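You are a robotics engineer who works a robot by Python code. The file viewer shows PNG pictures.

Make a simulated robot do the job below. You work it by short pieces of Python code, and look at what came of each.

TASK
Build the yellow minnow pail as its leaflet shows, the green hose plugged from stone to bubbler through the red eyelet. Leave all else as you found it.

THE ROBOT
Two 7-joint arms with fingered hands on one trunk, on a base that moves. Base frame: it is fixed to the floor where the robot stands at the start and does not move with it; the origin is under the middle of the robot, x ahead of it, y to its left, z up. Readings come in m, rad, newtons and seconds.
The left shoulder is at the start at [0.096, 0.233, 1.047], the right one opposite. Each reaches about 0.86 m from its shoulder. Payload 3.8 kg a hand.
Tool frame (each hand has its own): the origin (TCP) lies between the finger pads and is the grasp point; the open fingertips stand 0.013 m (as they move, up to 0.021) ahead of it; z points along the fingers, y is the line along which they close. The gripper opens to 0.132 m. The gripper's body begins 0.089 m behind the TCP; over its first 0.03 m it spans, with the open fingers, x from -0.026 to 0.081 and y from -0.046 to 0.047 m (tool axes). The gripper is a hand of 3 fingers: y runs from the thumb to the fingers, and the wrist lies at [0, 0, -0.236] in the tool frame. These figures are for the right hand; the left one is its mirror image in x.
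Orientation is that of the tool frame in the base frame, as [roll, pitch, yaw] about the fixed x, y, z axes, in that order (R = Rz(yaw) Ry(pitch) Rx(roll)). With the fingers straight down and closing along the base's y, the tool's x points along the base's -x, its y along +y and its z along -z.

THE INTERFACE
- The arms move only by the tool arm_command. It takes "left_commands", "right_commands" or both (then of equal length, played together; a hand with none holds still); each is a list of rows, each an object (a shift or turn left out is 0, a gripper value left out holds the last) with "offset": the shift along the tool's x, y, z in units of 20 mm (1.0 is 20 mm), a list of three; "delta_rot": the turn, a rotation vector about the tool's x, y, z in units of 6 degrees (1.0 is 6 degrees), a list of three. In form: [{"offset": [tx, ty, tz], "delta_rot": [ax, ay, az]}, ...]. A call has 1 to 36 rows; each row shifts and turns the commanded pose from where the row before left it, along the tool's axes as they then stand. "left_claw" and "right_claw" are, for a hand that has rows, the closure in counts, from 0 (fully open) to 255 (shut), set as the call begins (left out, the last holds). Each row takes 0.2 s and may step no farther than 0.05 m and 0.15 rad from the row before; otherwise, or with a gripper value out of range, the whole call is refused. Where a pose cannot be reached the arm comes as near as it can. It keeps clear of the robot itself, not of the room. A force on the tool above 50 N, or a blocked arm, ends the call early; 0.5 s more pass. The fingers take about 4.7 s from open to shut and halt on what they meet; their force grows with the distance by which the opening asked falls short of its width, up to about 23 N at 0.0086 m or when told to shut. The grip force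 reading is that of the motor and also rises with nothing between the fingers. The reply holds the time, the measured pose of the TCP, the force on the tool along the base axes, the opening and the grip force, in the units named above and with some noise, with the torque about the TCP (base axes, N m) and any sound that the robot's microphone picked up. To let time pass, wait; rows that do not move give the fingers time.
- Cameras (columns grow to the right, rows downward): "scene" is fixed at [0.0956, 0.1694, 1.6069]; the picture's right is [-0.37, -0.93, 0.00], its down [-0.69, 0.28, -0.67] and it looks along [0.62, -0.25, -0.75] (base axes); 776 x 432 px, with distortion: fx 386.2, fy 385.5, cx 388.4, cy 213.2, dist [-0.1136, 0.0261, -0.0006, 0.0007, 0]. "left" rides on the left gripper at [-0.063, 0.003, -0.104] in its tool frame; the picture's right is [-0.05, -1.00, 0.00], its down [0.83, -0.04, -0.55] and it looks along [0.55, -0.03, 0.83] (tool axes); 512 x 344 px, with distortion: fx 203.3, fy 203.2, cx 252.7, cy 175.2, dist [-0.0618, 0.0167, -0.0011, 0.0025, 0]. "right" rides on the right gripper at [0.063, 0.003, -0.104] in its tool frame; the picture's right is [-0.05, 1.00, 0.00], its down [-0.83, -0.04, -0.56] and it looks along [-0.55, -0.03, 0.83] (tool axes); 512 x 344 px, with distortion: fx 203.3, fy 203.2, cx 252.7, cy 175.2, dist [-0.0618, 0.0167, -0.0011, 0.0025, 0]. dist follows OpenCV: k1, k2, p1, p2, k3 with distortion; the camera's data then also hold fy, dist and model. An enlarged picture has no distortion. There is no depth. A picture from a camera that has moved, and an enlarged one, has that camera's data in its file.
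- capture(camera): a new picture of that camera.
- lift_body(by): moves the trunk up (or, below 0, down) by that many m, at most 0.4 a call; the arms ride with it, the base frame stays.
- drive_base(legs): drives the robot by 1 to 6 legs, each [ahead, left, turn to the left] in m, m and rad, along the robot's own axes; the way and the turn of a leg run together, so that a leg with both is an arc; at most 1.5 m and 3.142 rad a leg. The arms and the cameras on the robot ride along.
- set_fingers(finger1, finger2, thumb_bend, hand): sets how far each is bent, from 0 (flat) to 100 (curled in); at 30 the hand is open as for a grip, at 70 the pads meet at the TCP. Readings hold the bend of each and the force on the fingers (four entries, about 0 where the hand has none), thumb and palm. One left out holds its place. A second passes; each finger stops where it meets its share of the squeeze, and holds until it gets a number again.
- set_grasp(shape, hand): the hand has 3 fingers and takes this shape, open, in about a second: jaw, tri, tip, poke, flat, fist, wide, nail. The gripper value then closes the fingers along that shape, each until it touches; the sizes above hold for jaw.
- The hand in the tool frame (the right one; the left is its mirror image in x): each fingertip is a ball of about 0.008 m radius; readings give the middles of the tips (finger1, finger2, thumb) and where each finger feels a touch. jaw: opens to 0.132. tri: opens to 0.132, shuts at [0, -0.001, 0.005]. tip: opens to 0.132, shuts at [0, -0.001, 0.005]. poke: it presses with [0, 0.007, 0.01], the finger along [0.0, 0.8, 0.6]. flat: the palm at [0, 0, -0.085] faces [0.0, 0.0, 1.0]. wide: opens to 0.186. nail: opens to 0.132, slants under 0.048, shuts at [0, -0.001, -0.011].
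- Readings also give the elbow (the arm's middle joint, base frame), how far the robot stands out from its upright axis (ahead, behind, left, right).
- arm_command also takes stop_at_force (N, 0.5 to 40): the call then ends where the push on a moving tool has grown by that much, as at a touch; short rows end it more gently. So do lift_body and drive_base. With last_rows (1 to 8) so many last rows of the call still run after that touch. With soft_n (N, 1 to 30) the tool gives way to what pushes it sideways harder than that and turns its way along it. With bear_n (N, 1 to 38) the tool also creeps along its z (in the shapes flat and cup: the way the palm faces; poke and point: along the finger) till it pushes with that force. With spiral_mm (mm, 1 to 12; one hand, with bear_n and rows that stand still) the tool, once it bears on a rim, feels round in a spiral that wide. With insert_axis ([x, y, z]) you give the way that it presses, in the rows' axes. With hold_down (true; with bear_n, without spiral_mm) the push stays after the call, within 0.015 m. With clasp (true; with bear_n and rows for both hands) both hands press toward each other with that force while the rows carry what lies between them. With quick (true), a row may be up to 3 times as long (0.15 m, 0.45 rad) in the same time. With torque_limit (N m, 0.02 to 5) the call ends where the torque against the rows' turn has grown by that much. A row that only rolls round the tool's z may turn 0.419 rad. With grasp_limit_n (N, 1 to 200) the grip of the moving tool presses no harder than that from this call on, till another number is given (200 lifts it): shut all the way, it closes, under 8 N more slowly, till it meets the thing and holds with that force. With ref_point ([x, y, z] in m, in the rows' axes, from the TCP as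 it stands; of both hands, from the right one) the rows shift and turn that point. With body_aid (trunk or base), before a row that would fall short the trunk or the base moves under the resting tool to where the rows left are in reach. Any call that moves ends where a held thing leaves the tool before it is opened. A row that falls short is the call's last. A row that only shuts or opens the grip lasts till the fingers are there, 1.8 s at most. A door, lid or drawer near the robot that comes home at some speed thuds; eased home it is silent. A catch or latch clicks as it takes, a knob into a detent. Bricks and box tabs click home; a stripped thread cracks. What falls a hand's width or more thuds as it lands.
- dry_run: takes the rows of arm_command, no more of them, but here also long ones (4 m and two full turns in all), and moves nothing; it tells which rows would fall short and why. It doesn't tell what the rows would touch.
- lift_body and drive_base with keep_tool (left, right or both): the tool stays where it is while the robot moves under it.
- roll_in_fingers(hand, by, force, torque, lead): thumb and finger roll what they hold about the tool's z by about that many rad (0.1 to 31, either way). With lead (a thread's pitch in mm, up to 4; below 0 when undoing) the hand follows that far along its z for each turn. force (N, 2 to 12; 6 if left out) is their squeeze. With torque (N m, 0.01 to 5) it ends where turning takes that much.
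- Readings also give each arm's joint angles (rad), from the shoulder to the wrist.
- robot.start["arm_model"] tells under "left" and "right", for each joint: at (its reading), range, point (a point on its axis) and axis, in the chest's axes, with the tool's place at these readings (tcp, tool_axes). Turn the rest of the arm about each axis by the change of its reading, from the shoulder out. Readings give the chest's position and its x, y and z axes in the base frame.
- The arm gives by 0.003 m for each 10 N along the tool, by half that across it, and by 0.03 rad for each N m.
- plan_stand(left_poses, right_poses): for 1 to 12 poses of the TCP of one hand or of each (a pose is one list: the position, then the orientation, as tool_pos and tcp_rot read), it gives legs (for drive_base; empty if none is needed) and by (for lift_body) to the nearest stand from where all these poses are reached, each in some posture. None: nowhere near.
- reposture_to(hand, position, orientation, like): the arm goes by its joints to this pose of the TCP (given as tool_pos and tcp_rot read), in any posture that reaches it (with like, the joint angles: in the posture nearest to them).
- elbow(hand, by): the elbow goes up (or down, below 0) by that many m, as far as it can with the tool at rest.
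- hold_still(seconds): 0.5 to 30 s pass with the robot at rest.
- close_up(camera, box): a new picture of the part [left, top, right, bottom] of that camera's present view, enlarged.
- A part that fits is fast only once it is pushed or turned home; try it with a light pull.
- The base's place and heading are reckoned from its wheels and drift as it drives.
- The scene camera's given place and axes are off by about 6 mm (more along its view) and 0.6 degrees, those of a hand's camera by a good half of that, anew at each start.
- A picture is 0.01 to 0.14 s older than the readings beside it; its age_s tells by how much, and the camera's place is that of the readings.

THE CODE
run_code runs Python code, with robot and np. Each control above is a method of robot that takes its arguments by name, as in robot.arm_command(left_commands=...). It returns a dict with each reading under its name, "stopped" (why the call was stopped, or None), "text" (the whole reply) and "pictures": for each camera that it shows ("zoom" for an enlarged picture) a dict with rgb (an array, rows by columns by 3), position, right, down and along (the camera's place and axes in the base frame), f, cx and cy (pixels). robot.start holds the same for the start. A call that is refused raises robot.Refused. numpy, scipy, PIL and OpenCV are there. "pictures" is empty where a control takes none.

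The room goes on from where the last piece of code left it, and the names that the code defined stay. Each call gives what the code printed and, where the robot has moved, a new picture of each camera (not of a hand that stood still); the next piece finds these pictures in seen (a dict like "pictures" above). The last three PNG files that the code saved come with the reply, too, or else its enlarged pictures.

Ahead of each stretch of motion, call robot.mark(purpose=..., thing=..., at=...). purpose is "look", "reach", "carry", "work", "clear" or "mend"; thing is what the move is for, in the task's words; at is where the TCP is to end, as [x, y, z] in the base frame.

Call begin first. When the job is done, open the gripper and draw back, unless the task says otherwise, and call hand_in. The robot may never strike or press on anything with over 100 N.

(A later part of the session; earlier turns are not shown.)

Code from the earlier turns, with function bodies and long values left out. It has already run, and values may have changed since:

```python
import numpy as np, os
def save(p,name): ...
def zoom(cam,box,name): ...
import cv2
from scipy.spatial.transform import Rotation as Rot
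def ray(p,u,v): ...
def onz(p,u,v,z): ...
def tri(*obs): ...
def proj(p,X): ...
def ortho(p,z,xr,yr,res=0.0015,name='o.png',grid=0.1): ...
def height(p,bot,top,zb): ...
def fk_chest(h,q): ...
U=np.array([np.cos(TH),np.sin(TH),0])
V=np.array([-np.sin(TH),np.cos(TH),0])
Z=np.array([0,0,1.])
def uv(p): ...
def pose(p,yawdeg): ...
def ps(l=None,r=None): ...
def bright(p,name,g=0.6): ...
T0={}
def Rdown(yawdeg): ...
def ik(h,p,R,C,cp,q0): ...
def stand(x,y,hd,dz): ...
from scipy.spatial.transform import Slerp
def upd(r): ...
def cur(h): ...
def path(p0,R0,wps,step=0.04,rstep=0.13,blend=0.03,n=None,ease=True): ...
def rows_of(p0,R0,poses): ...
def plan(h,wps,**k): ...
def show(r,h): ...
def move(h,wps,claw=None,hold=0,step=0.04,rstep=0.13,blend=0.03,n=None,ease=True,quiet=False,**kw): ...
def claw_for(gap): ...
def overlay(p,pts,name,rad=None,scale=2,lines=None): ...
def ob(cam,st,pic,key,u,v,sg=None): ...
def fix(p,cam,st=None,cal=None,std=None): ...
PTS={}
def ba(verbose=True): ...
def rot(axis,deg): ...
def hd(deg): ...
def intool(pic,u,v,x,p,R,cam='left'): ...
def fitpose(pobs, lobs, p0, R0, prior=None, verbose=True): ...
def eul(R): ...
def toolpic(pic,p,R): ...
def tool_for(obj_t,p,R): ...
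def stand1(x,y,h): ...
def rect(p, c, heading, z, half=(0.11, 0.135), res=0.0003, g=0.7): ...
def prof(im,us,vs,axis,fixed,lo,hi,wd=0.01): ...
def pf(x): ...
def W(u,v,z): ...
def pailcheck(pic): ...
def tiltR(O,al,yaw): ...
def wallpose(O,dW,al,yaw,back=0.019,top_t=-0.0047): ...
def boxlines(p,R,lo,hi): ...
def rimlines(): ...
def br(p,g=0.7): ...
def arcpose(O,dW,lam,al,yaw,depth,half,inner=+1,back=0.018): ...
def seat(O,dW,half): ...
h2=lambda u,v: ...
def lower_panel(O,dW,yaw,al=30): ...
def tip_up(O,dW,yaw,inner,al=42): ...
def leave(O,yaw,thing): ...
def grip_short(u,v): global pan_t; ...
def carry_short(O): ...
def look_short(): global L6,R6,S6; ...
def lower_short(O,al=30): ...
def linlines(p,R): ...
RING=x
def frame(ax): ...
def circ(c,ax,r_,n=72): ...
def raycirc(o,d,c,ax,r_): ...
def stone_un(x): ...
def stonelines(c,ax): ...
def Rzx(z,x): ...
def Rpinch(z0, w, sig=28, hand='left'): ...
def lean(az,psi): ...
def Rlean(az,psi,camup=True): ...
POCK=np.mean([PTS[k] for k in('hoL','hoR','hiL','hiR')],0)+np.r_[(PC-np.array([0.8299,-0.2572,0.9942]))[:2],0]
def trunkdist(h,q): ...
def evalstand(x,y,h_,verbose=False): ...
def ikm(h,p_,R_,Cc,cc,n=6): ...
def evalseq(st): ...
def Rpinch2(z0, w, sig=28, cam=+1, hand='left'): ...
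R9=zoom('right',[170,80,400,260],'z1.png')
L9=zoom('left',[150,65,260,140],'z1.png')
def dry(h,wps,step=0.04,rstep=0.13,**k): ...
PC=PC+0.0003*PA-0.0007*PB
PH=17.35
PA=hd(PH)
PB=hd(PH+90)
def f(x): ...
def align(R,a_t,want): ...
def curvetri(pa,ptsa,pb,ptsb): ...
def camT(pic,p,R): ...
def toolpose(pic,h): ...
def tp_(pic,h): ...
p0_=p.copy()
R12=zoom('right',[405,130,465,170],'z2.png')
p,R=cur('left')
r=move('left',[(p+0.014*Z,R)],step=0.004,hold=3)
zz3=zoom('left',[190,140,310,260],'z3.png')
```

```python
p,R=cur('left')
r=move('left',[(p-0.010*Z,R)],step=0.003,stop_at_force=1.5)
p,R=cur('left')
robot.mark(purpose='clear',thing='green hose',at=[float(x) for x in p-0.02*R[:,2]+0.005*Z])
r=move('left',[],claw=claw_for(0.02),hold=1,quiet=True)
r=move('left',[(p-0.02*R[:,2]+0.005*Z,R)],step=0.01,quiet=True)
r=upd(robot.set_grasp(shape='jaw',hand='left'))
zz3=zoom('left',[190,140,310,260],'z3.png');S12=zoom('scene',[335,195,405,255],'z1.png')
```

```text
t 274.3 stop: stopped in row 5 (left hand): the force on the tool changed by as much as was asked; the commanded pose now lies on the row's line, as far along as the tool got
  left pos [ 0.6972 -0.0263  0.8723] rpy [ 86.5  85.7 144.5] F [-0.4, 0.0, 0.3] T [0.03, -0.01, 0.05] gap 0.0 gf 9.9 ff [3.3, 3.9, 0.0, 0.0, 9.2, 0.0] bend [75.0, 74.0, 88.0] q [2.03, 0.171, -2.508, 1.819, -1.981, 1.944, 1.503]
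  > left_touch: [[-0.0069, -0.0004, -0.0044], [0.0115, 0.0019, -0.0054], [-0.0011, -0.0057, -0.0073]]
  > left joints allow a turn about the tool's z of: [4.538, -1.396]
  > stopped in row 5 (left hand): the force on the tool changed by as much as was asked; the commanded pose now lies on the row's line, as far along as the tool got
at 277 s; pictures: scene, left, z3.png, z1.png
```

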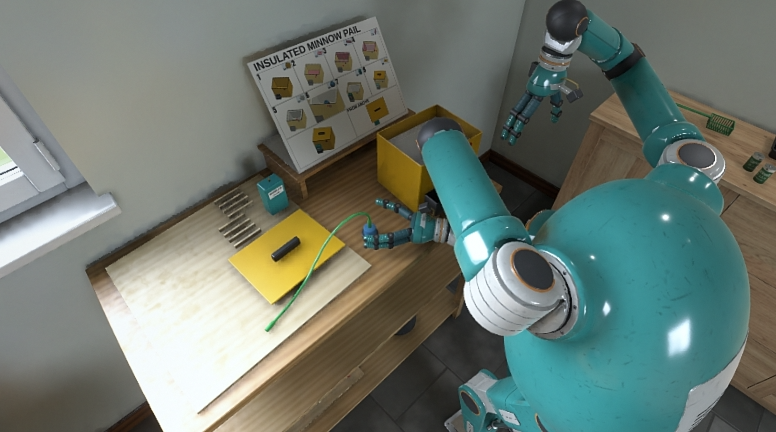

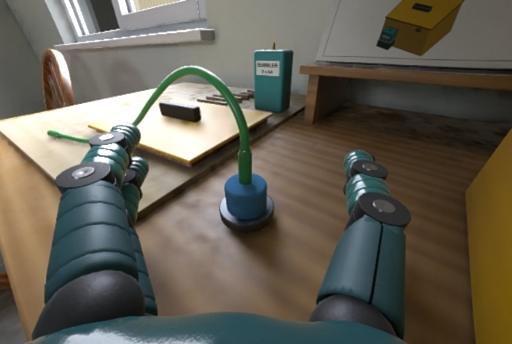

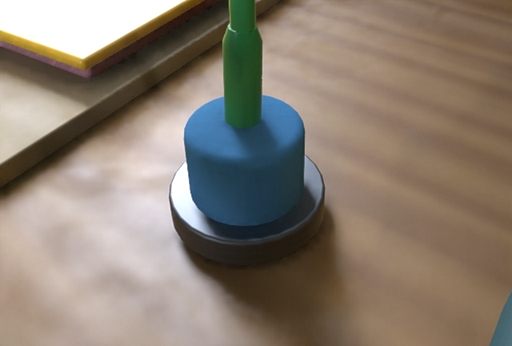

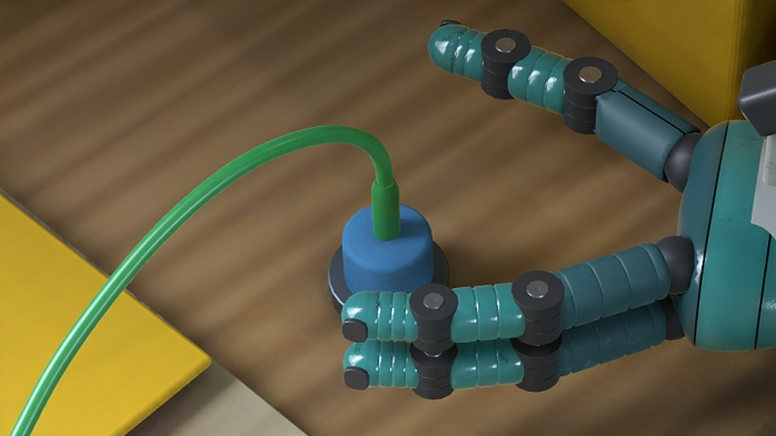

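```python
x,e_=tri((fix(S12,'scene',0),387,231),(fix(zz3,'left'),244,117));print(x,e_)
Sf=fix(seen['scene'],'scene',0);Lf=fix(seen['left'],'left')
hp=[a_ for a_,b_ in curvetri(fix(S12,'scene',0),[(381,160),(345,133),(280,150),(200,195),(110,290)],Lf,[(245,150),(241,120),(228,92),(207,76),(190,71),(170,77),(150,100),(137,122)])];print([(round(float(np.degrees(np.arctan2(*(a_-x)[[1,0]])))),round(float(np.linalg.norm((a_-x)[:2])),3),round(float(a_[2]),3)) for a_ in hp])
Rg=Rdown(80);g=np.r_[x[:2],0.8485]+0.0017*Rg[:,1]
p,R=cur('left')
wps=[(g+0.022*Z-0.012*hd(70),Slerp([0,1],Rot.from_matrix([R,Rg]))(0.55).as_matrix()),(g+0.004*Z,Rg)]
d=dry('left',wps+[(g+0.19*Z,Rdown(70)),(np.r_[RING[:2],1.04],Rdown(47)),(np.r_[RING[:2],0.875],Rdown(47))])
robot.mark(purpose='reach',thing='stone',at=[float(a_) for a_ in g])
if 'every row' in d['text']:
    r=move('left',wps,claw=claw_for(0.052),rstep=0.1,blend=0.02)
zz3=zoom('left',[150,60,350,240],'z3.png');S12=zoom('scene',[300,170,410,270],'z1.png')
```

```text
[ 0.6948 -0.031   0.8526] [0.0004, 0.0004]
[(59, 0.001, 0.89), (90, 0.013, 0.909), (105, 0.041, 0.922), (104, 0.071, 0.92), (106, 0.109, 0.903)]
every row is in reach
left fingertips at the last pose, as now bent (base frame): [[0.78, -0.198, 0.869], [0.763, -0.216, 0.869], [0.879, -0.307, 0.87]]
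t 281.4 stop: None
  left pos [ 0.6945 -0.0323  0.8529] rpy [179.7   0.2 -99.8] F [0.0, -0.1, -0.3] T [0.02, 0.03, -0.02] gap 0.0523 gf 0.0 ff [0.0, 0.0, 0.0, 0.0, 0.0, 0.0] bend [55.0, 55.0, 54.0] q [2.065, 1.157, -2.002, 1.843, -1.363, 1.025, 0.644]
  > left joints allow a turn about the tool's z of: [3.665, -2.443]
at 281 s; pictures: scene, left, z3.png, z1.png
```

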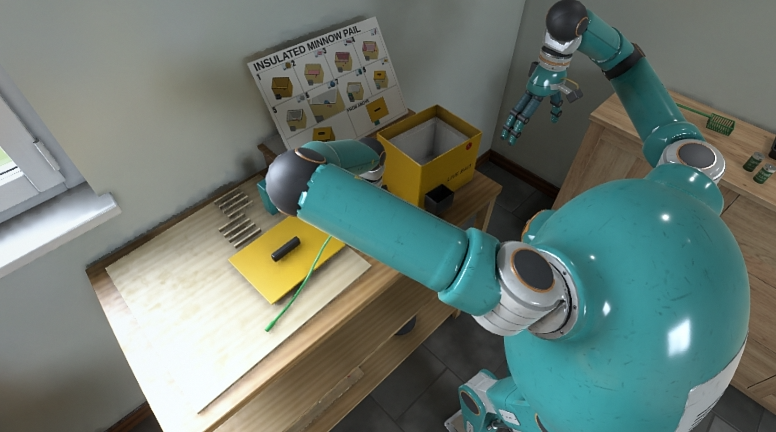

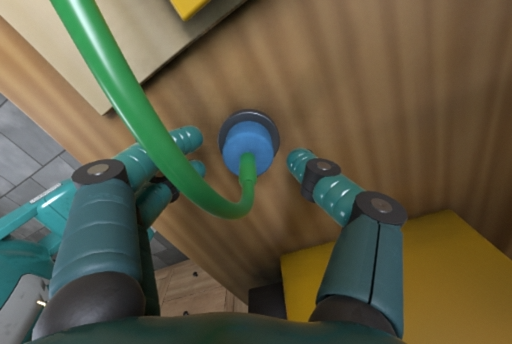

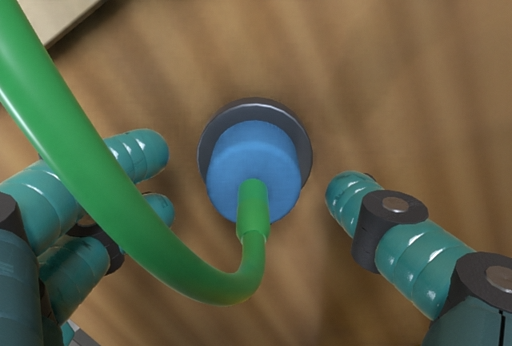

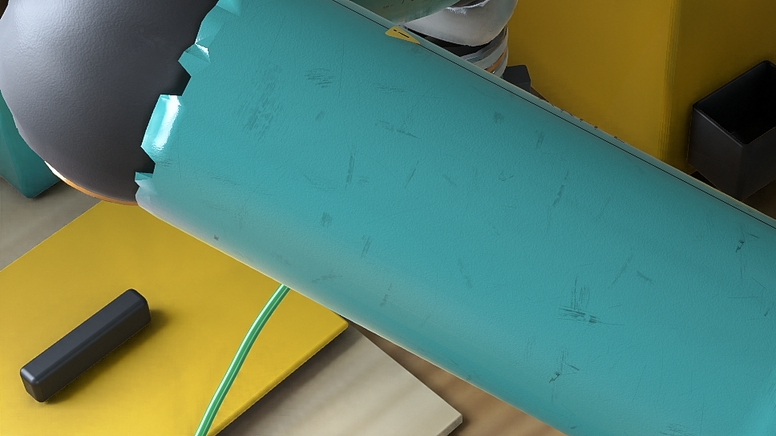

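```python
p,R=cur('left');Lt=tp_(zz3,'left');c=onz(Lt,253.5,190,p[2]-0.8518);print(c)
g=p+R@np.array([c[0],c[1]-0.0017,0]);g[2]=0.8490
r=move('left',[(g,Rg)],step=0.003,quiet=True)
r=move('left',[],claw=255,hold=3,grasp_limit_n=10);print(r['left_fingertips'])
p,R=cur('left');pg=p.copy()
RING2=PC+(-0.0022)*PA+0.0015*PB
robot.mark(purpose='carry',thing='stone',at=[float(RING2[0]),float(RING2[1]),0.875])
if r['left_finger forces'][4]>5:
    r=move('left',[(p+0.10*Z+0.02*V,Rdown(78)),(np.r_[p[:2]-0.03*V[:2],1.04],Rdown(72)),(np.r_[RING2[:2],1.04]+0.05*PB,Rdown(52)),(np.r_[RING2[:2],1.01],Rdown(47))],step=0.025,blend=0.025)
zz3=zoom('left',[130,20,370,220],'z3.png');S12=zoom('scene',[300,70,490,260],'z1.png')
```

```text
[-0.0017 -0.0017  0.0011]
t 284.5 stop: None
  left pos [ 0.6962 -0.0317  0.8484] rpy [-179.9   -0.1 -100. ] F [0.3, 0.6, -0.1] T [0.02, 0.0, 0.03] gap 0.0258 gf 7.1 ff [3.4, 2.5, 0.0, 0.0, 6.2, 0.1] bend [63.0, 64.0, 62.0] q [2.053, 1.154, -1.998, 1.834, -1.367, 1.012, 0.63]
  > left_touch: [[-0.0098, 0.0136, 0.0049], [0.0088, 0.014, 0.0049], [-0.0009, -0.015, 0.0046]]
  > left joints allow a turn about the tool's z of: [3.665, -2.618]
[[-0.0124, 0.02, 0.005], [0.0114, 0.0183, 0.0054], [0.0006, -0.0211, 0.004]]
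t 288.7 stop: None
  left pos [ 0.8249 -0.2545  1.0108] rpy [-179.9    0.1 -133.2] F [0.3, 0.6, -0.9] T [0.02, -0.02, 0.01] gap 0.0245 gf 10.1 ff [5.7, 3.5, 0.1, 0.1, 8.9, 0.1] bend [63.0, 64.0, 62.0] q [2.236, 0.476, -1.73, 0.984, -1.047, 1.464, -0.023]
  > left_touch: [[-0.0085, 0.0152, 0.0058], [0.0079, 0.0146, 0.0047], [-0.0006, -0.0146, 0.0044]]
  > left joints allow a turn about the tool's z of: [2.967, -3.316]
at 289 s; pictures: scene, left, z3.png, z1.png
```

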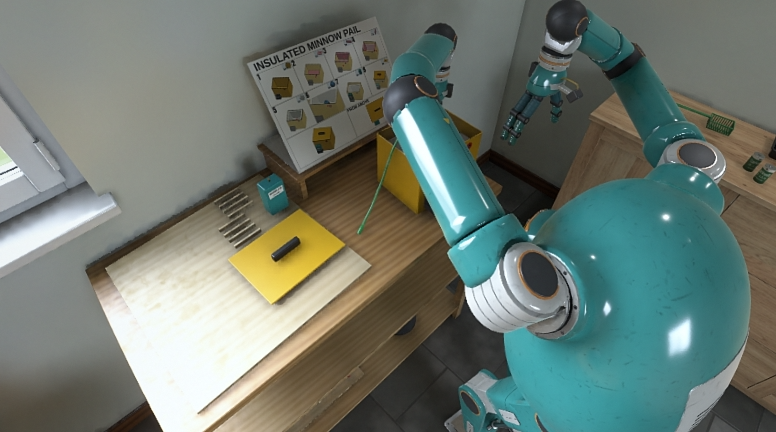

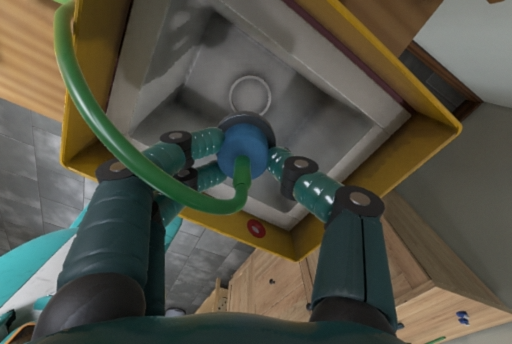

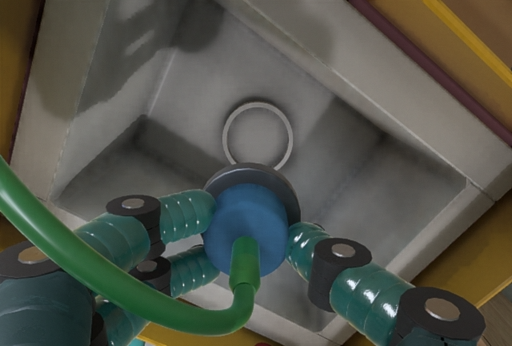

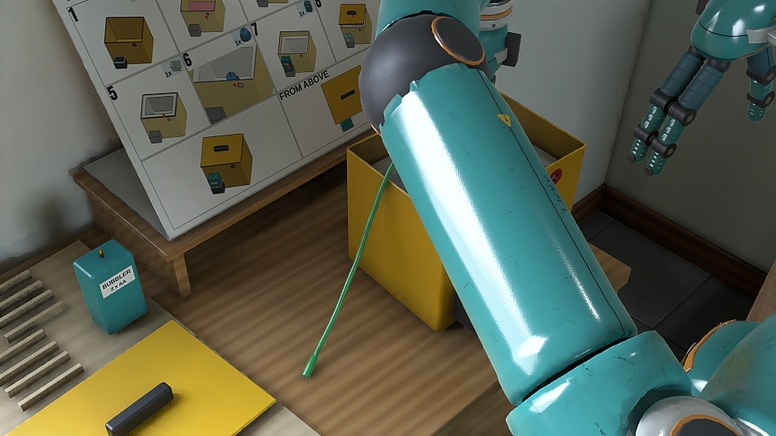

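```python
p,R=cur('left');Lx=fix(zz3,'left');Lt=tp_(zz3,'left')
rg=onz(Lx,257.5,136,0.851);print('ring',rg,RING2)
ctop=onz(Lt,246,246,-0.0034)
bq=np.array([onz(Lt,*q,0.0205) for q in[(205,190),(222,174),(250,167),(280,175),(297,198),(300,215)]]);A_=np.c_[2*bq[:,:2],np.ones(len(bq))];sol=np.linalg.lstsq(A_,(bq[:,:2]**2).sum(1),rcond=None)[0];print('top',ctop,'base',sol[:2],np.sqrt(sol[2]+sol[0]**2+sol[1]**2))
st_t=np.array([ctop[0],ctop[1],0.029]);rg=0.5*(rg+np.r_[RING2[:2],0.851]);Rg=Rdown(47)
r=move('left',[(rg+0.10*Z-Rg@st_t,Rg),(rg+0.012*Z-Rg@st_t,Rg)],step=0.012,blend=0.004,stop_at_force=3)
zz3=zoom('left',[170,70,330,200],'z3.png');bright(zz3,'z3.png',0.7)
```

```text
ring [ 0.8276 -0.2512  0.851 ] [ 0.8258 -0.2536  0.995 ]
top [-0.002   0.0012 -0.0034] base [-0.0024  0.0005] 0.020724738351755718
t 294.1 stop: None
  left pos [ 0.8268 -0.2538  0.8921] rpy [ 179.8   -0.2 -133.3] F [0.1, 0.0, -1.1] T [-0.01, -0.01, -0.01] gap 0.0238 gf 10.0 ff [5.4, 3.3, 0.0, 0.0, 8.4, 0.1] bend [63.0, 64.0, 62.0] q [2.065, 0.419, -1.78, 1.011, -1.14, 1.286, 0.01]
  > left_touch: [[-0.0093, 0.0145, 0.0049], [0.0074, 0.0149, 0.0055], [-0.0015, -0.0147, 0.0042]]
  > left joints allow a turn about the tool's z of: [2.967, -3.316]
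at 294 s; pictures: scene, left, z3.png
```

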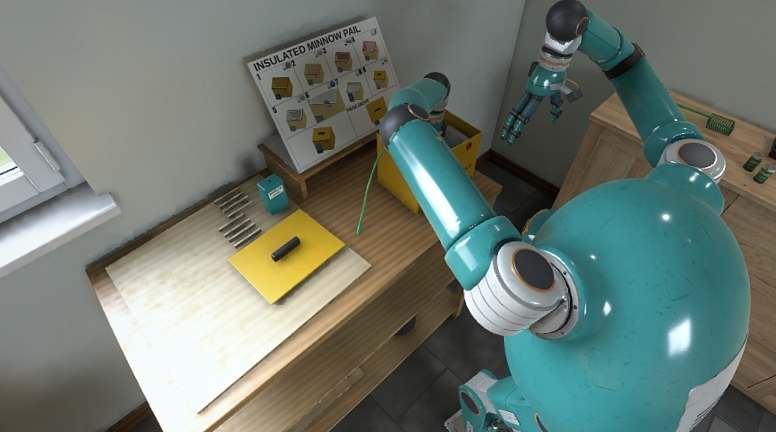

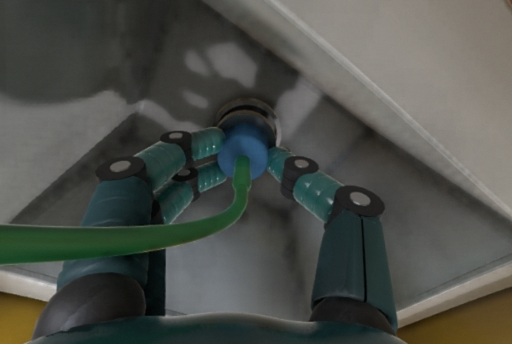

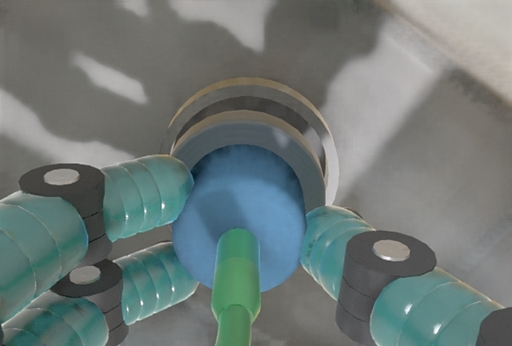

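```python
def fitc(q):
    q=np.array(q)[:,:2];A_=np.c_[2*q,np.ones(len(q))];s_=np.linalg.lstsq(A_,(q**2).sum(1),rcond=None)[0];return s_[:2],np.sqrt(s_[2]+s_[0]**2+s_[1]**2)
p,R=cur('left');Lt=tp_(zz3,'left')
c1,r1=fitc([onz(Lt,*q,p[2]-0.851) for q in[(168,135),(185,102),(215,83),(250,77),(290,86),(320,112),(336,150),(339,180)]])
c2,r2=fitc([onz(Lt,*q,0.0285) for q in[(172,150),(195,123),(245,111),(290,123),(318,155),(326,190)]]);print(c1,r1,c2,r2)
dd=np.clip(c1-0.5*(c2+st_t[:2]),-0.003,0.003);print(dd)
g=p+R@np.r_[dd,0]
r=move('left',[(g-0.005*Z,Rg),(np.r_[g[:2],0.868],Rg)],step=0.003,blend=0.001,stop_at_force=3)
zz3=zoom('left',[170,70,330,200],'z3.png');bright(zz3,'z3.png',0.7)
```

```text
[-0.0021 -0.0007] 0.026041393394019213 [-0.0003  0.0008] 0.022611243546827087
[-0.0009 -0.0017]
t 296.4 stop: stopped in row 9 (left hand): the force on the tool changed by as much as was asked; the commanded pose now lies on the row's line, as far along as the tool got
  left pos [ 0.8288 -0.2548  0.875 ] rpy [ 179.9   -0.1 -132.8] F [0.2, 0.5, 0.8] T [-0.02, -0.03, 0.05] gap 0.0238 gf 9.7 ff [5.8, 3.5, 0.1, 0.0, 8.7, 0.0] bend [63.0, 64.0, 62.0] q [2.037, 0.396, -1.785, 0.981, -1.152, 1.269, 0.009]
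  > left_touch: [[-0.009, 0.0145, 0.0054], [0.0077, 0.0142, 0.0054], [-0.0005, -0.0149, 0.0032]]
  > left joints allow a turn about the tool's z of: [2.967, -3.142]
  > stopped in row 9 (left hand): the force on the tool changed by as much as was asked; the commanded pose now lies on the row's line, as far along as the tool got
at 296 s; pictures: scene, left, z3.png
```

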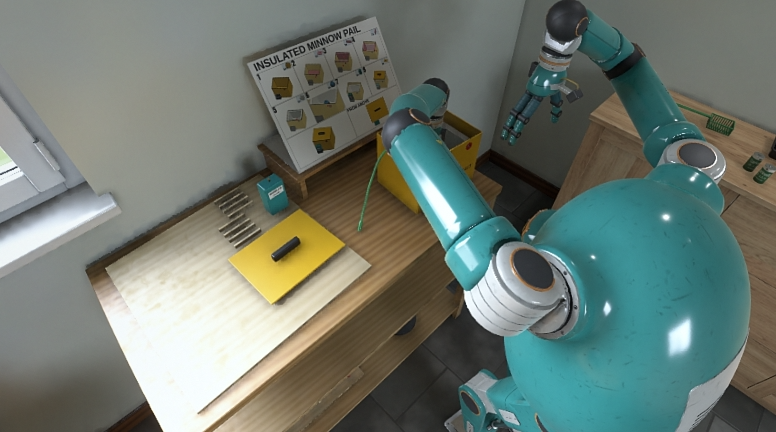

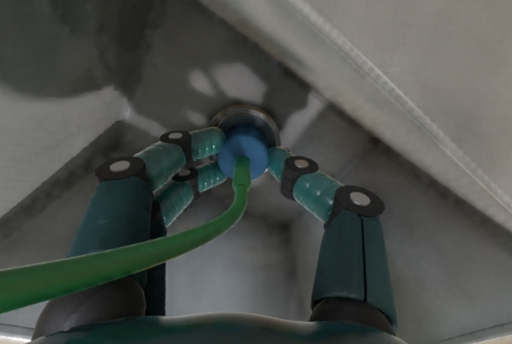

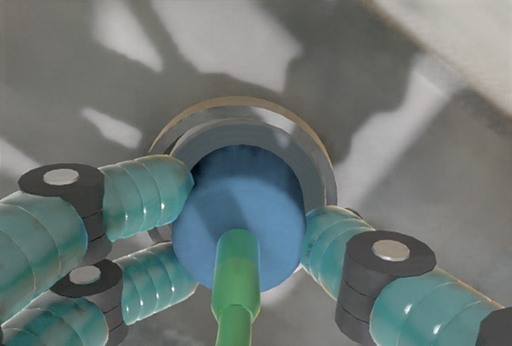

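```python
p,R=cur('left')
robot.mark(purpose='work',thing='stone',at=[float(a_) for a_ in p])
r=move('left',[(p-0.005*Z,R)],step=0.001,stop_at_force=8)
p,R=cur('left')
robot.mark(purpose='clear',thing='stone',at=[float(p[0]),float(p[1]),1.07])
r=move('left',[],claw=claw_for(0.036),hold=1)
r=move('left',[(p+0.05*Z,R),(p+0.075*Z-0.008*PB,Rdown(82)),(p+0.13*Z-0.02*PB,Rdown(85)),(p+0.19*Z-0.01*PB,Rdown(75))],step=0.02,rstep=0.12,blend=0.008)
S12=zoom('scene',[300,70,490,260],'z1.png');R12=zoom('right',[230,120,480,320],'z2.png')
```

```text
t 298.2 stop: None
  left pos [ 0.8282 -0.2541  0.873 ] rpy [-180.     0.  -132.6] F [-1.5, 0.1, 7.7] T [-0.01, -0.03, -0.02] gap 0.0244 gf 9.6 ff [7.1, 4.9, 0.0, 0.0, 9.9, 0.0] bend [63.0, 64.0, 62.0] q [2.033, 0.398, -1.787, 0.988, -1.155, 1.262, 0.014]
  > left_touch: [[-0.0092, 0.0148, 0.004], [0.0073, 0.0139, 0.0051], [-0.0017, -0.0152, 0.0039]]
  > left joints allow a turn about the tool's z of: [2.967, -3.142]
t 300.4 stop: None
  left pos [ 0.8287 -0.2549  0.8741] rpy [ 179.9   -0.1 -132.6] F [0.3, 0.0, -0.6] T [0.02, -0.02, 0.04] gap 0.0351 gf 0.2 ff [0.1, 0.0, 0.1, 0.0, 0.0, 0.0] bend [59.0, 59.0, 59.0] q [2.035, 0.396, -1.785, 0.984, -1.155, 1.265, 0.012]
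  > left joints allow a turn about the tool's z of: [2.967, -3.142]
t 303.8 stop: None
  left pos [ 0.8311 -0.263   1.0582] rpy [-179.7   -0.1 -104.9] F [-0.2, 0.9, 0.0] T [0.03, 0.03, 0.03] gap 0.0351 gf 0.1 ff [0.0, 0.1, 0.1, 0.0, 0.1, 0.0] bend [59.0, 59.0, 59.0] q [2.293, 0.422, -1.705, 0.833, -1.012, 1.573, 0.412]
  > left joints allow a turn about the tool's z of: [3.491, -2.793]
at 304 s; pictures: scene, left, z1.png, z2.png
```

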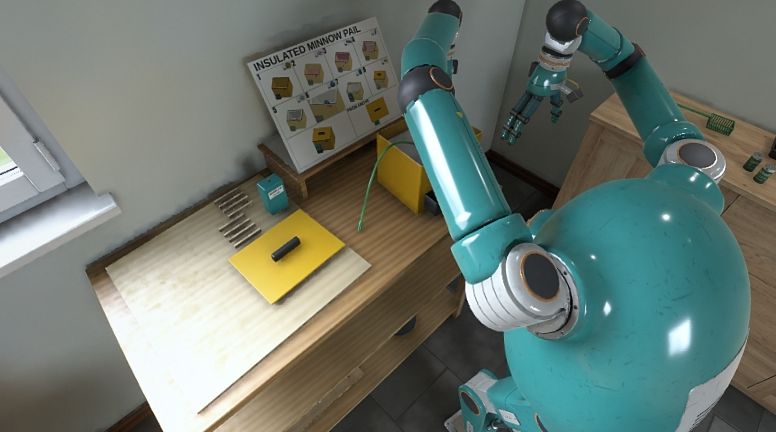

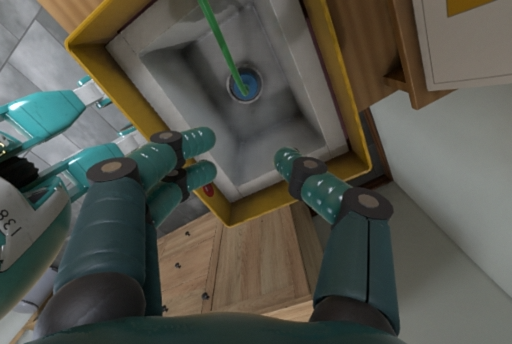

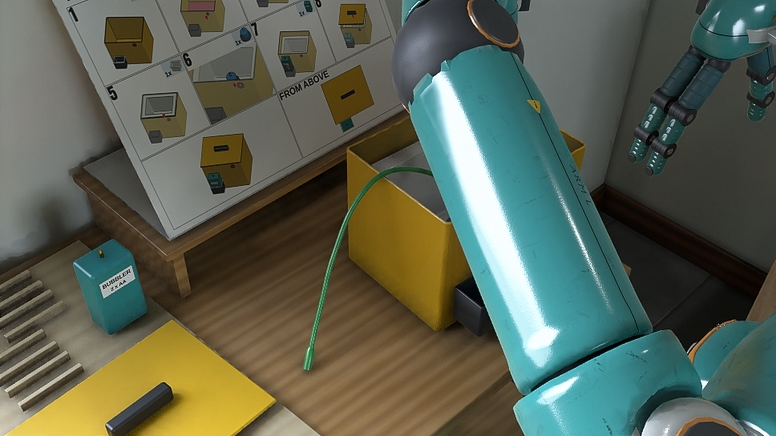

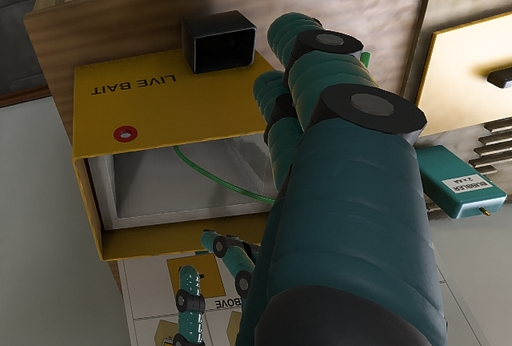

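```python
z=zoom('left',[205,55,285,115],'z3.png');bright(z,'z3.png',0.7)
Sx=fix(T0['rack2'],'scene',0)
q=np.array([uv(onz(Sx,*a_,0.9245)) for a_ in[(473,162),(505,186),(568,146),(537,124)]]);print(q,q.mean(0),uv(PTS['bnip']));print([uv(onz(Sx,*a_,0.826)) for a_ in[(535,274),(591,236)]])
Rx=fix(R9,'right');print('pocket',[pf(onz(Rx,*a_,0.8903)) for a_ in[(326,120),(389,109),(387,148),(325,156)]])
Lx=fix(L9,'left');print('pocket L',[pf(onz(Lx,*a_,0.8903)) for a_ in[(139,85),(73,264),(275,167),(142,306)]])
BC=np.r_[PTS['bnip'][:2],0.9245]
Rb=Rlean(24.2,30);g=BC-0.016*Z-0.002*U-Rb@np.array([0,0,0.0046])
wps=[(W(0.68,-0.33,1.06),Rlean(45,15)),(g-0.09*Rb[:,2]+0.01*Z,Rb),(g-0.045*Rb[:,2],Rb)]
d=dry('left',wps+[(g,Rb),(g+0.09*Z-0.05*U,Rb),(POCK+0.12*Z,Rlean(17,30)),(POCK+0.04*Z,None)])
robot.mark(purpose='reach',thing='bubbler',at=[float(a_) for a_ in g])
if 'every row' in d['text']:
    r=move('left',wps,claw=claw_for(0.072),blend=0.04,step=0.035)
Lc=robot.capture(camera='left')['pictures']['left'];overlay(br(fix(Lc,'left')),[PTS['bnip']],'o1.png',lines=boxlines(BC,rot(Z,24.2),[-0.018,-0.0275,0],[0.018,0.0275,0])[:1])
S13=zoom('scene',[340,95,495,245],'z1.png');bright(S13,'z1.png',0.7);pailcheck(S13)
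```

```text
[[ 0.8895 -0.17    0.9245]
 [ 0.8519 -0.1719  0.9245]
 [ 0.8539 -0.2282  0.9245]
 [ 0.8903 -0.2265  0.9245]] [ 0.8714 -0.1991  0.9245] [ 0.871  -0.198   0.9369]
[array([ 0.8541, -0.174 ,  0.826 ]), array([ 0.8558, -0.2283,  0.826 ])]
pocket [array([-0.1317,  0.0309, -0.1047]), array([-0.132 ,  0.0879, -0.1047]), array([-0.0902,  0.0898, -0.1047]), array([-0.0924,  0.0301, -0.1047])]
pocket L [array([-0.1322,  0.0895, -0.1047]), array([-0.1312,  0.0308, -0.1047]), array([-0.0913,  0.0897, -0.1047]), array([-0.1086,  0.0292, -0.1047])]
every row is in reach
left fingertips at the last pose, as now bent (base frame): [[0.708, -0.203, 0.931], [0.687, -0.21, 0.92], [0.712, -0.257, 0.927]]
t 307.3 stop: None
  left pos [0.8527 0.1662 0.9538] rpy [-179.9   29.9 -155.7] F [-0.2, -0.3, 0.3] T [-0.01, -0.02, -0.01] gap 0.0713 gf 0.1 ff [0.0, 0.1, 0.0, 0.1, 0.0, 0.0] bend [48.0, 48.0, 48.0] q [2.028, 1.309, -1.894, 1.424, -1.613, 0.885, -0.686]
  > left joints allow a turn about the tool's z of: [2.269, -3.665]
front inner [-85.0, -88.3, -84.7] left inner [[(114.9, 3), (113.4, 18), (110.1, 31), (108.6, 10)], [(114.6, 4), (113.1, 31), (111.3, 21), (110.1, 21), (108.6, 8)]]
at 307 s; pictures: scene, left, z3.png, o1.png, z1.png
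```

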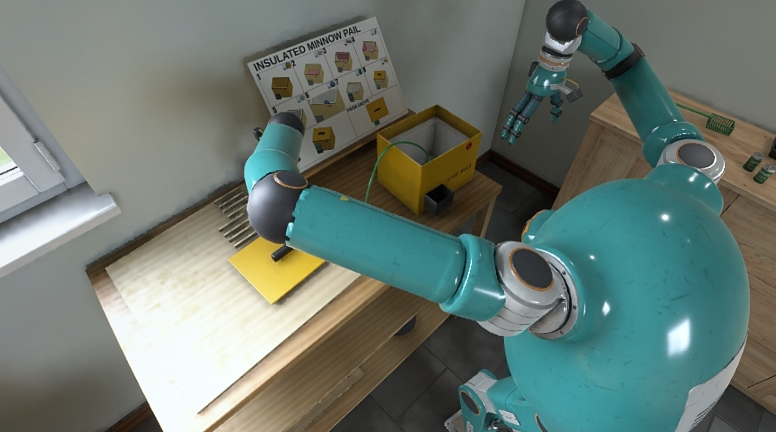

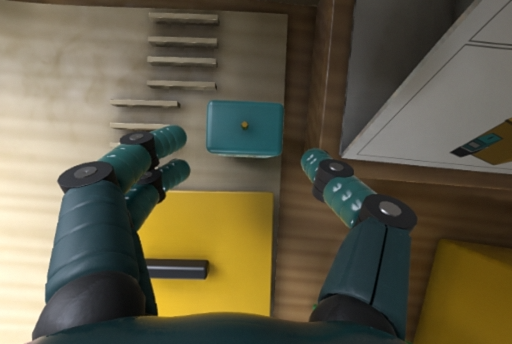

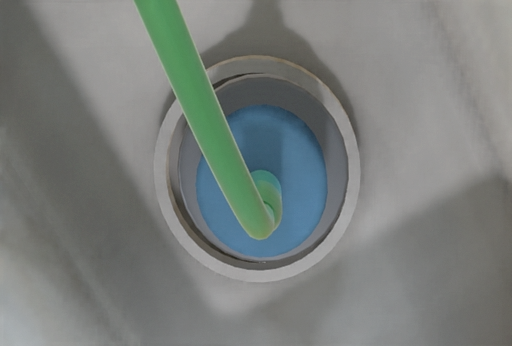

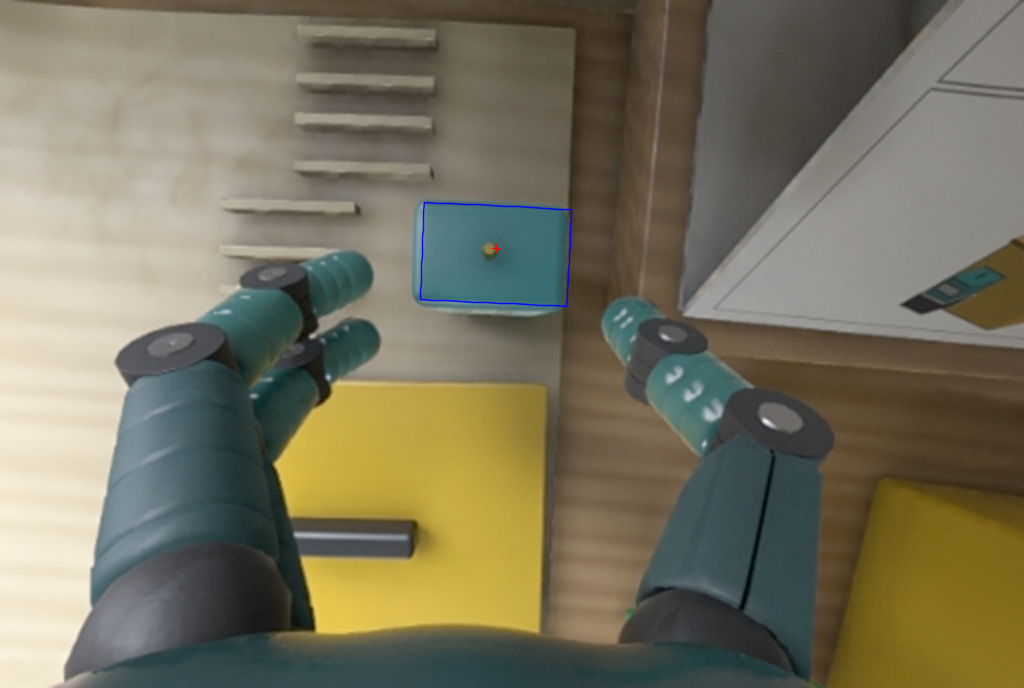

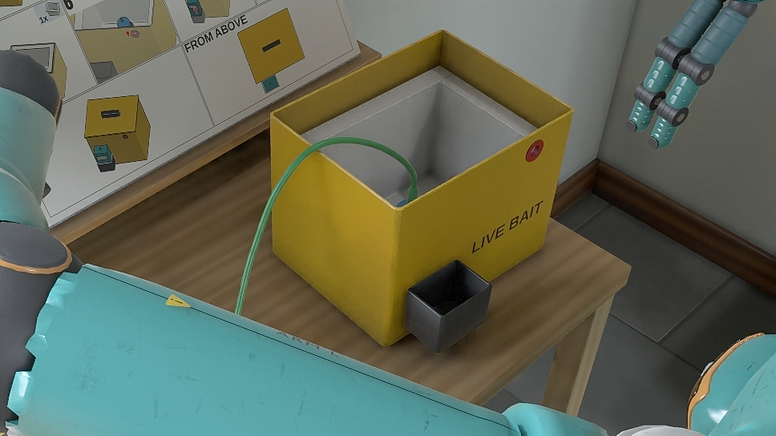

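```python
import inspect
print(g,BC,POCK,PC)
print(cur('left'),cur('right'))
a=robot.capture(camera='left');b=robot.capture(camera='scene');c=robot.capture(camera='right')
from PIL import Image
Image.fromarray(a['pictures']['left']['rgb']).save('l.png');Image.fromarray(b['pictures']['scene']['rgb']).save('s.png');Image.fromarray(c['pictures']['right']['rgb']).save('r.png')
```

```text
[0.8717 0.1747 0.9125] [0.8756 0.1765 0.9245] [ 0.7031 -0.233   0.8895] [ 0.8284 -0.2543  0.995 ]
(array([0.8527, 0.1662, 0.9538]), array([[-0.7902, -0.4099,  0.4556],
       [-0.3563,  0.9121,  0.2026],
       [-0.4986, -0.0022, -0.8668]])) (array([ 0.6224, -0.3943,  1.1145]), array([[-0.9866, -0.1629,  0.0012],
       [-0.1629,  0.9866, -0.0014],
       [-0.001 , -0.0016, -1.    ]]))
at 307 s; pictures: l.png, s.png, r.png
```

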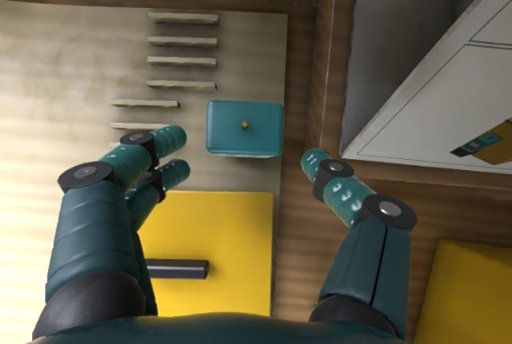

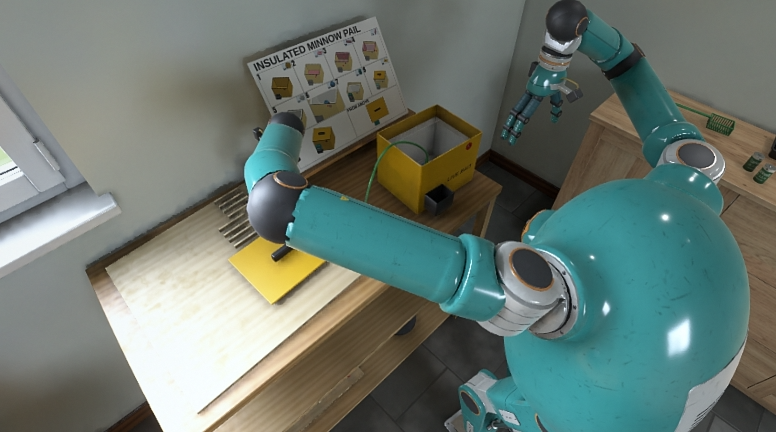

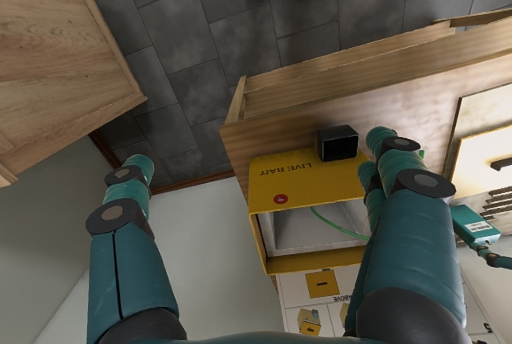

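```python
g2=g+0.0025*V-0.0005*U
robot.mark(purpose='reach',thing='bubbler',at=[float(x) for x in g2])
r=move('left',[(g2,Rb)],step=0.015)
r=move('left',[],claw=255,hold=3,grasp_limit_n=10)
print(r['text'])
```

```text
t 308.7 stop: None
  left pos [0.8692 0.1773 0.913 ] rpy [ 179.7   30.1 -155.9] F [0.6, 0.0, 0.0] T [0.02, 0.0, -0.02] gap 0.0713 gf 0.0 ff [0.0, 0.0, 0.0, 0.0, 0.0, 0.0] bend [48.0, 48.0, 48.0] q [1.955, 1.229, -1.93, 1.311, -1.597, 0.789, -0.71]
  > left joints allow a turn about the tool's z of: [2.269, -3.665]
t 310.4 stop: None
  left pos [0.8692 0.1773 0.9125] rpy [ 179.5   30.2 -155.9] F [0.4, -0.4, -1.5] T [0.03, -0.01, 0.01] gap 0.0535 gf 10.1 ff [4.6, 5.0, 0.0, 0.0, 9.8, 0.1] bend [54.0, 54.0, 54.0] q [1.955, 1.227, -1.93, 1.311, -1.599, 0.789, -0.709]
  > left_touch: [[-0.0121, 0.029, 0.0054], [0.011, 0.0292, 0.0048], [-0.0004, -0.0298, 0.0045]]
  > left joints allow a turn about the tool's z of: [2.269, -3.665]
time: 310.4
left_tool_pos: [0.8692, 0.1773, 0.9125]
left_tcp_rot: [3.133, 0.527, -2.721]
left_wrist_force: [0.4, -0.4, -1.5]
left_mean force: [-0.04, 0.02, 0.08]
left_wrist_torque: [0.03, -0.01, 0.01]
left_finger_gap: 0.0535
left_finger_force: 10.1
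left_shape: jaw
left_bend: [54.0, 54.0, 54.0]
left_finger forces: [4.6, 5.0, 0.0, 0.0, 9.8, 0.1]
left_fingertips: [[-0.0125, 0.0351, 0.0051], [0.0124, 0.0339, 0.005], [-0.0002, -0.0358, 0.0044]]
left_touch: [[-0.0121, 0.029, 0.0054], [0.011, 0.0292, 0.0048], [-0.0004, -0.0298, 0.0045]]
left_joint angles: [1.955, 1.227, -1.93, 1.311, -1.599, 0.789, -0.709]
left_elbow: [0.4789, 0.1572, 1.2171]
right_tool_pos: [0.6224, -0.3942, 1.1144]
right_tcp_rot: [-3.141, 0.001, -2.978]
right_wrist_force: [-0.2, 0.4, -0.9]
right_mean force: [0.01, -0.14, -0.09]
right_wrist_torque: [-0.03, 0.03, 0.01]
right_finger_gap: 0.1319
right_finger_force: 0.0
right_shape: jaw
right_bend: [30.0, 30.0, 30.0]
right_finger forces: [0.1, 0.0, 0.1, 0.1, 0.1, 0.1]
right_fingertips: [[0.0123, 0.074, 0.0052], [-0.0123, 0.0739, 0.0052], [-0.0003, -0.075, 0.0038]]
right_joint angles: [1.854, 0.977, -0.71, 2.068, 2.018, -2.018, 0.073]
right_elbow: [0.6608, -0.6572, 1.2091]
left joints allow a turn about the tool's z of: [2.269, -3.665]
trunk travel left (down, up): [-0.435, 0.047]
robot x, y, heading: [0.2546, -0.331, 0.164]
stands out: [0.713, 0.28, 0.521, 0.459]
chest position: [0.275, -0.3295, 1.1379]
chest axes: [[0.936, 0.1554, -0.3159], [-0.1638, 0.9865, 0.0], [0.3116, 0.0517, 0.9488]]
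at 310 s; pictures: scene, left
```

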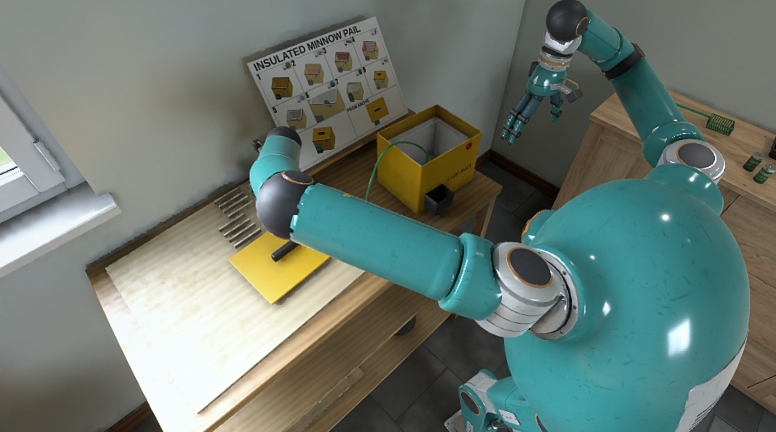

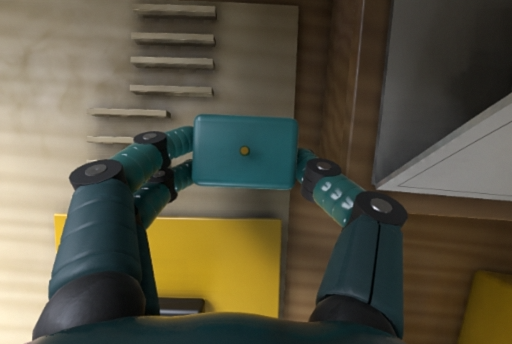

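```python
pl=fix(seen['left'],'left')
zb=zoom('left',[170,90,320,210],'z.png');zf=fix(zb,'left')
print(zb['rgb'].shape)
p,R=cur('left')
BC2=BC+0.0025*V-0.0005*U
Rbub=Rot.from_euler('z',24.2,degrees=True).as_matrix()
overlay(zf,[BC2,BC2+0.0125*Z],'o.png',scale=1,lines=boxlines(BC2,Rbub,[-0.0185,-0.028,-0.098],[0.0185,0.028,0]))
print(uv(PC+0.11*PB),uv(PC+0.113*PB-0.088*PA),uv(POCK),W(0.63,-0.29,0.82))
```

```text
(346, 512, 3)
[ 0.6644 -0.4624  0.995 ] [ 0.5774 -0.4489  0.995 ] [ 0.5458 -0.5007  0.8895] [ 0.6935 -0.0063  0.82  ]
at 310 s; pictures: z.png, o.png
```

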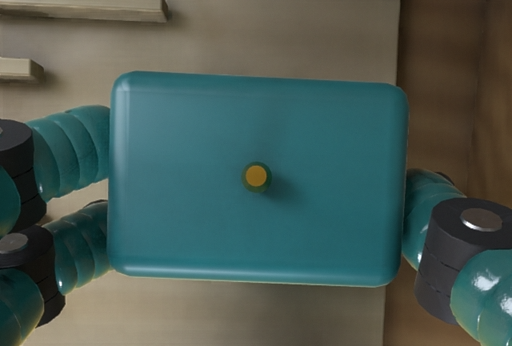

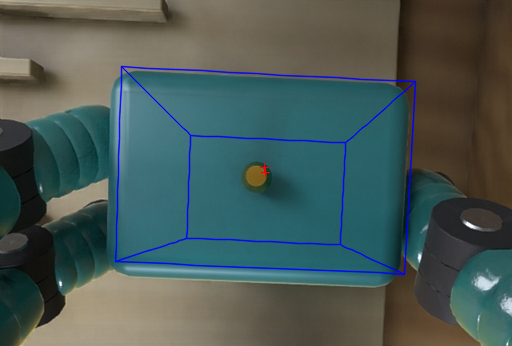

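```python
n_=onz(zf,256,176,0.937);print(n_,n_-BC2)
BC3=np.r_[n_[:2],0.9245]
bub_t=(R.T@(BC3-p),R.T@Rbub);print(bub_t[0])
Rpk=Rot.from_euler('z',PH,degrees=True).as_matrix()
pk=PC-0.1115*PA+0.060*PB
top1=np.r_[(pk-0.005*PA)[:2],0.8903+0.098+0.018]
p1,R1=tool_for(bub_t,top1,Rpk);print(p1,eul(R1))
w1=g2+0.09*Z-0.04*U
w2=W(0.62,-0.22,1.03);w3=W(0.515,-0.38,1.03);w4=p1-0.02*PA+0.015*Z
wps=[(g2+0.03*Z,R),(w1,R),(w2,R),(w3,R1),(w4,R1),(p1,R1)]
d=dry('left',wps)
```

```text
[0.8721 0.1791 0.937 ] [-0.0021  0.0006  0.0125]
[-0.0089  0.0006 -0.0087]
[ 0.6962 -0.2333  0.9943] [ 179.51   30.19 -162.75]
every row is in reach
left fingertips at the last pose, as now bent (base frame): [[0.696, -0.195, 0.997], [0.677, -0.203, 0.985], [0.707, -0.267, 0.992]]
at 310 s; pictures: scene
```

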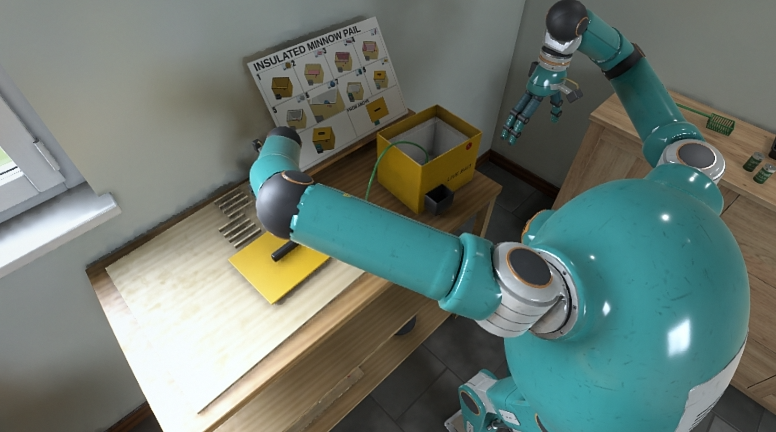

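```python
w2=W(0.60,-0.22,1.03)
wps=[(g2+0.03*Z,R),(w1,R),(w2,R),(w3,R1),(w4,R1),(p1,R1)]
pe,_=tool_for(bub_t,np.r_[pk[:2],0.938],Rpk)
robot.mark(purpose='carry',thing='bubbler',at=[float(x) for x in pe])
r=move('left',wps,step=0.035,hold=2)
print(r['left_mean force'])
zr=zoom('right',[290,95,390,185],'zr.png')
zl=zoom('left',[150,60,350,230],'zl.png')
zs=zoom('scene',[390,140,490,230],'zs.png')
```

```text
t 315.0 stop: None
  left pos [ 0.694  -0.2334  0.9943] rpy [ 179.6   29.7 -162.8] F [0.0, 0.5, -1.6] T [-0.02, 0.05, 0.01] gap 0.0535 gf 10.1 ff [4.7, 4.9, 0.1, 0.0, 9.7, 0.0] bend [54.0, 54.0, 54.0] q [2.379, 0.766, -1.74, 2.129, -1.709, 1.304, 0.447]
  > left_touch: [[-0.0121, 0.0286, 0.005], [0.0112, 0.0289, 0.005], [-0.0003, -0.03, 0.004]]
  > left joints allow a turn about the tool's z of: [3.491, -2.618]
[0.54, -0.2, -1.94]
at 315 s; pictures: scene, left, zr.png, zl.png, zs.png
```

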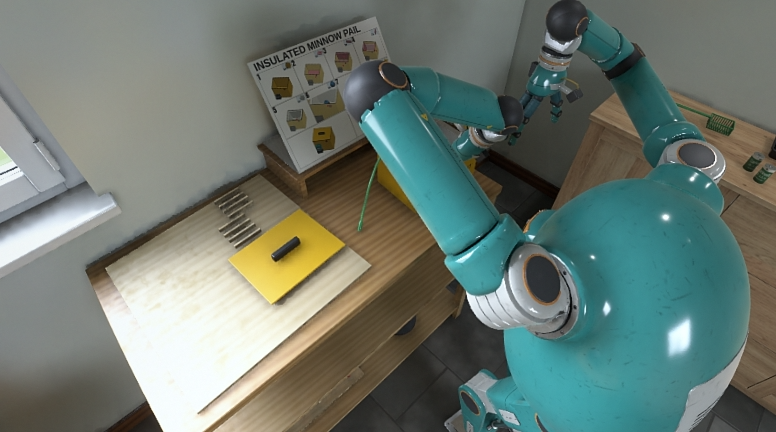

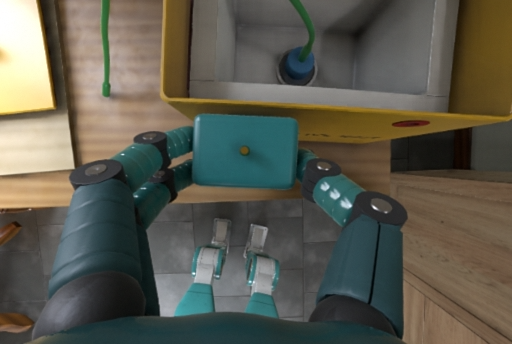

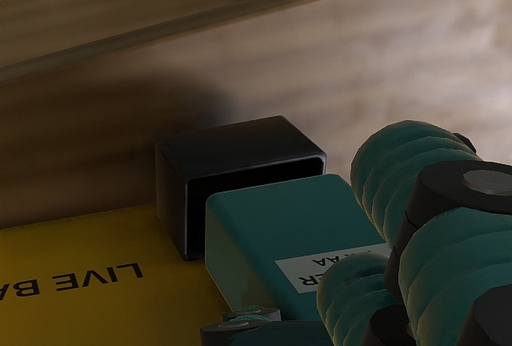

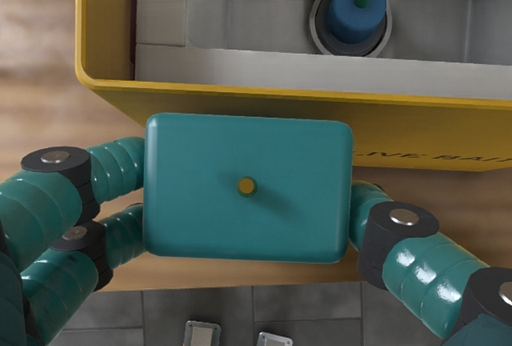

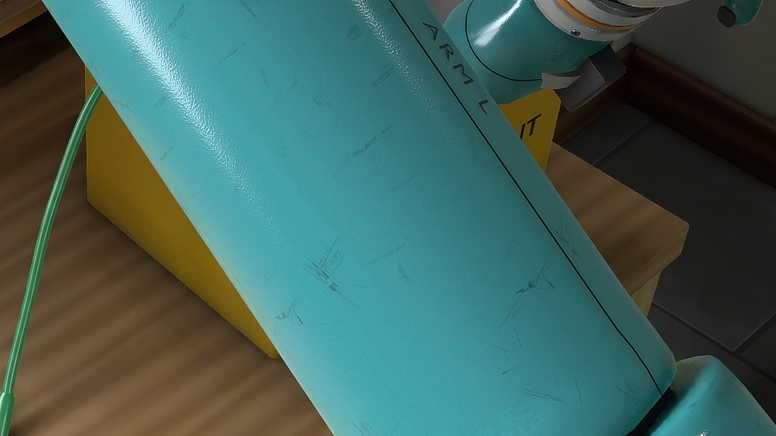

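```python
p,R=cur('left')
Bt=p+R@bub_t[0];RB=R@bub_t[1];print(Bt,pf(Bt),eul(RB))
pock=boxlines(np.r_[PC[:2],0.8903],Rpk,[-0.132,0.030,0],[-0.091,0.0895,0])
bl=boxlines(Bt,RB,[-0.019,-0.029,-0.098],[0.019,0.029,0])
zr=zoom('right',[310,115,370,175],'zr.png');zrf=fix(zr,'right')
overlay(br(zrf,0.5),[],'o1.png',scale=2,lines=pock+bl)
PL1=fix(seen['left'],'left')
rim=boxlines(PC,Rpk,[-0.085,-0.110,0],[0.085,0.110,0])[:1]+boxlines(PC,Rpk,[-0.088,-0.113,-0.175],[0.088,0.113,0])
overlay(PL1,[PTS['eye2']],'o2.png',scale=3,lines=rim+bl[1:2])
save(cv2.resize(br(zrf,0.45)['rgb'],None,fx=2,fy=2,interpolation=cv2.INTER_CUBIC),'zr.png')
```

```text
[ 0.6972 -0.2319  1.0063] [-0.1186  0.0606  0.0113] [-0.1   0.46 17.21]
at 315 s; pictures: o1.png, o2.png, zr.png
```

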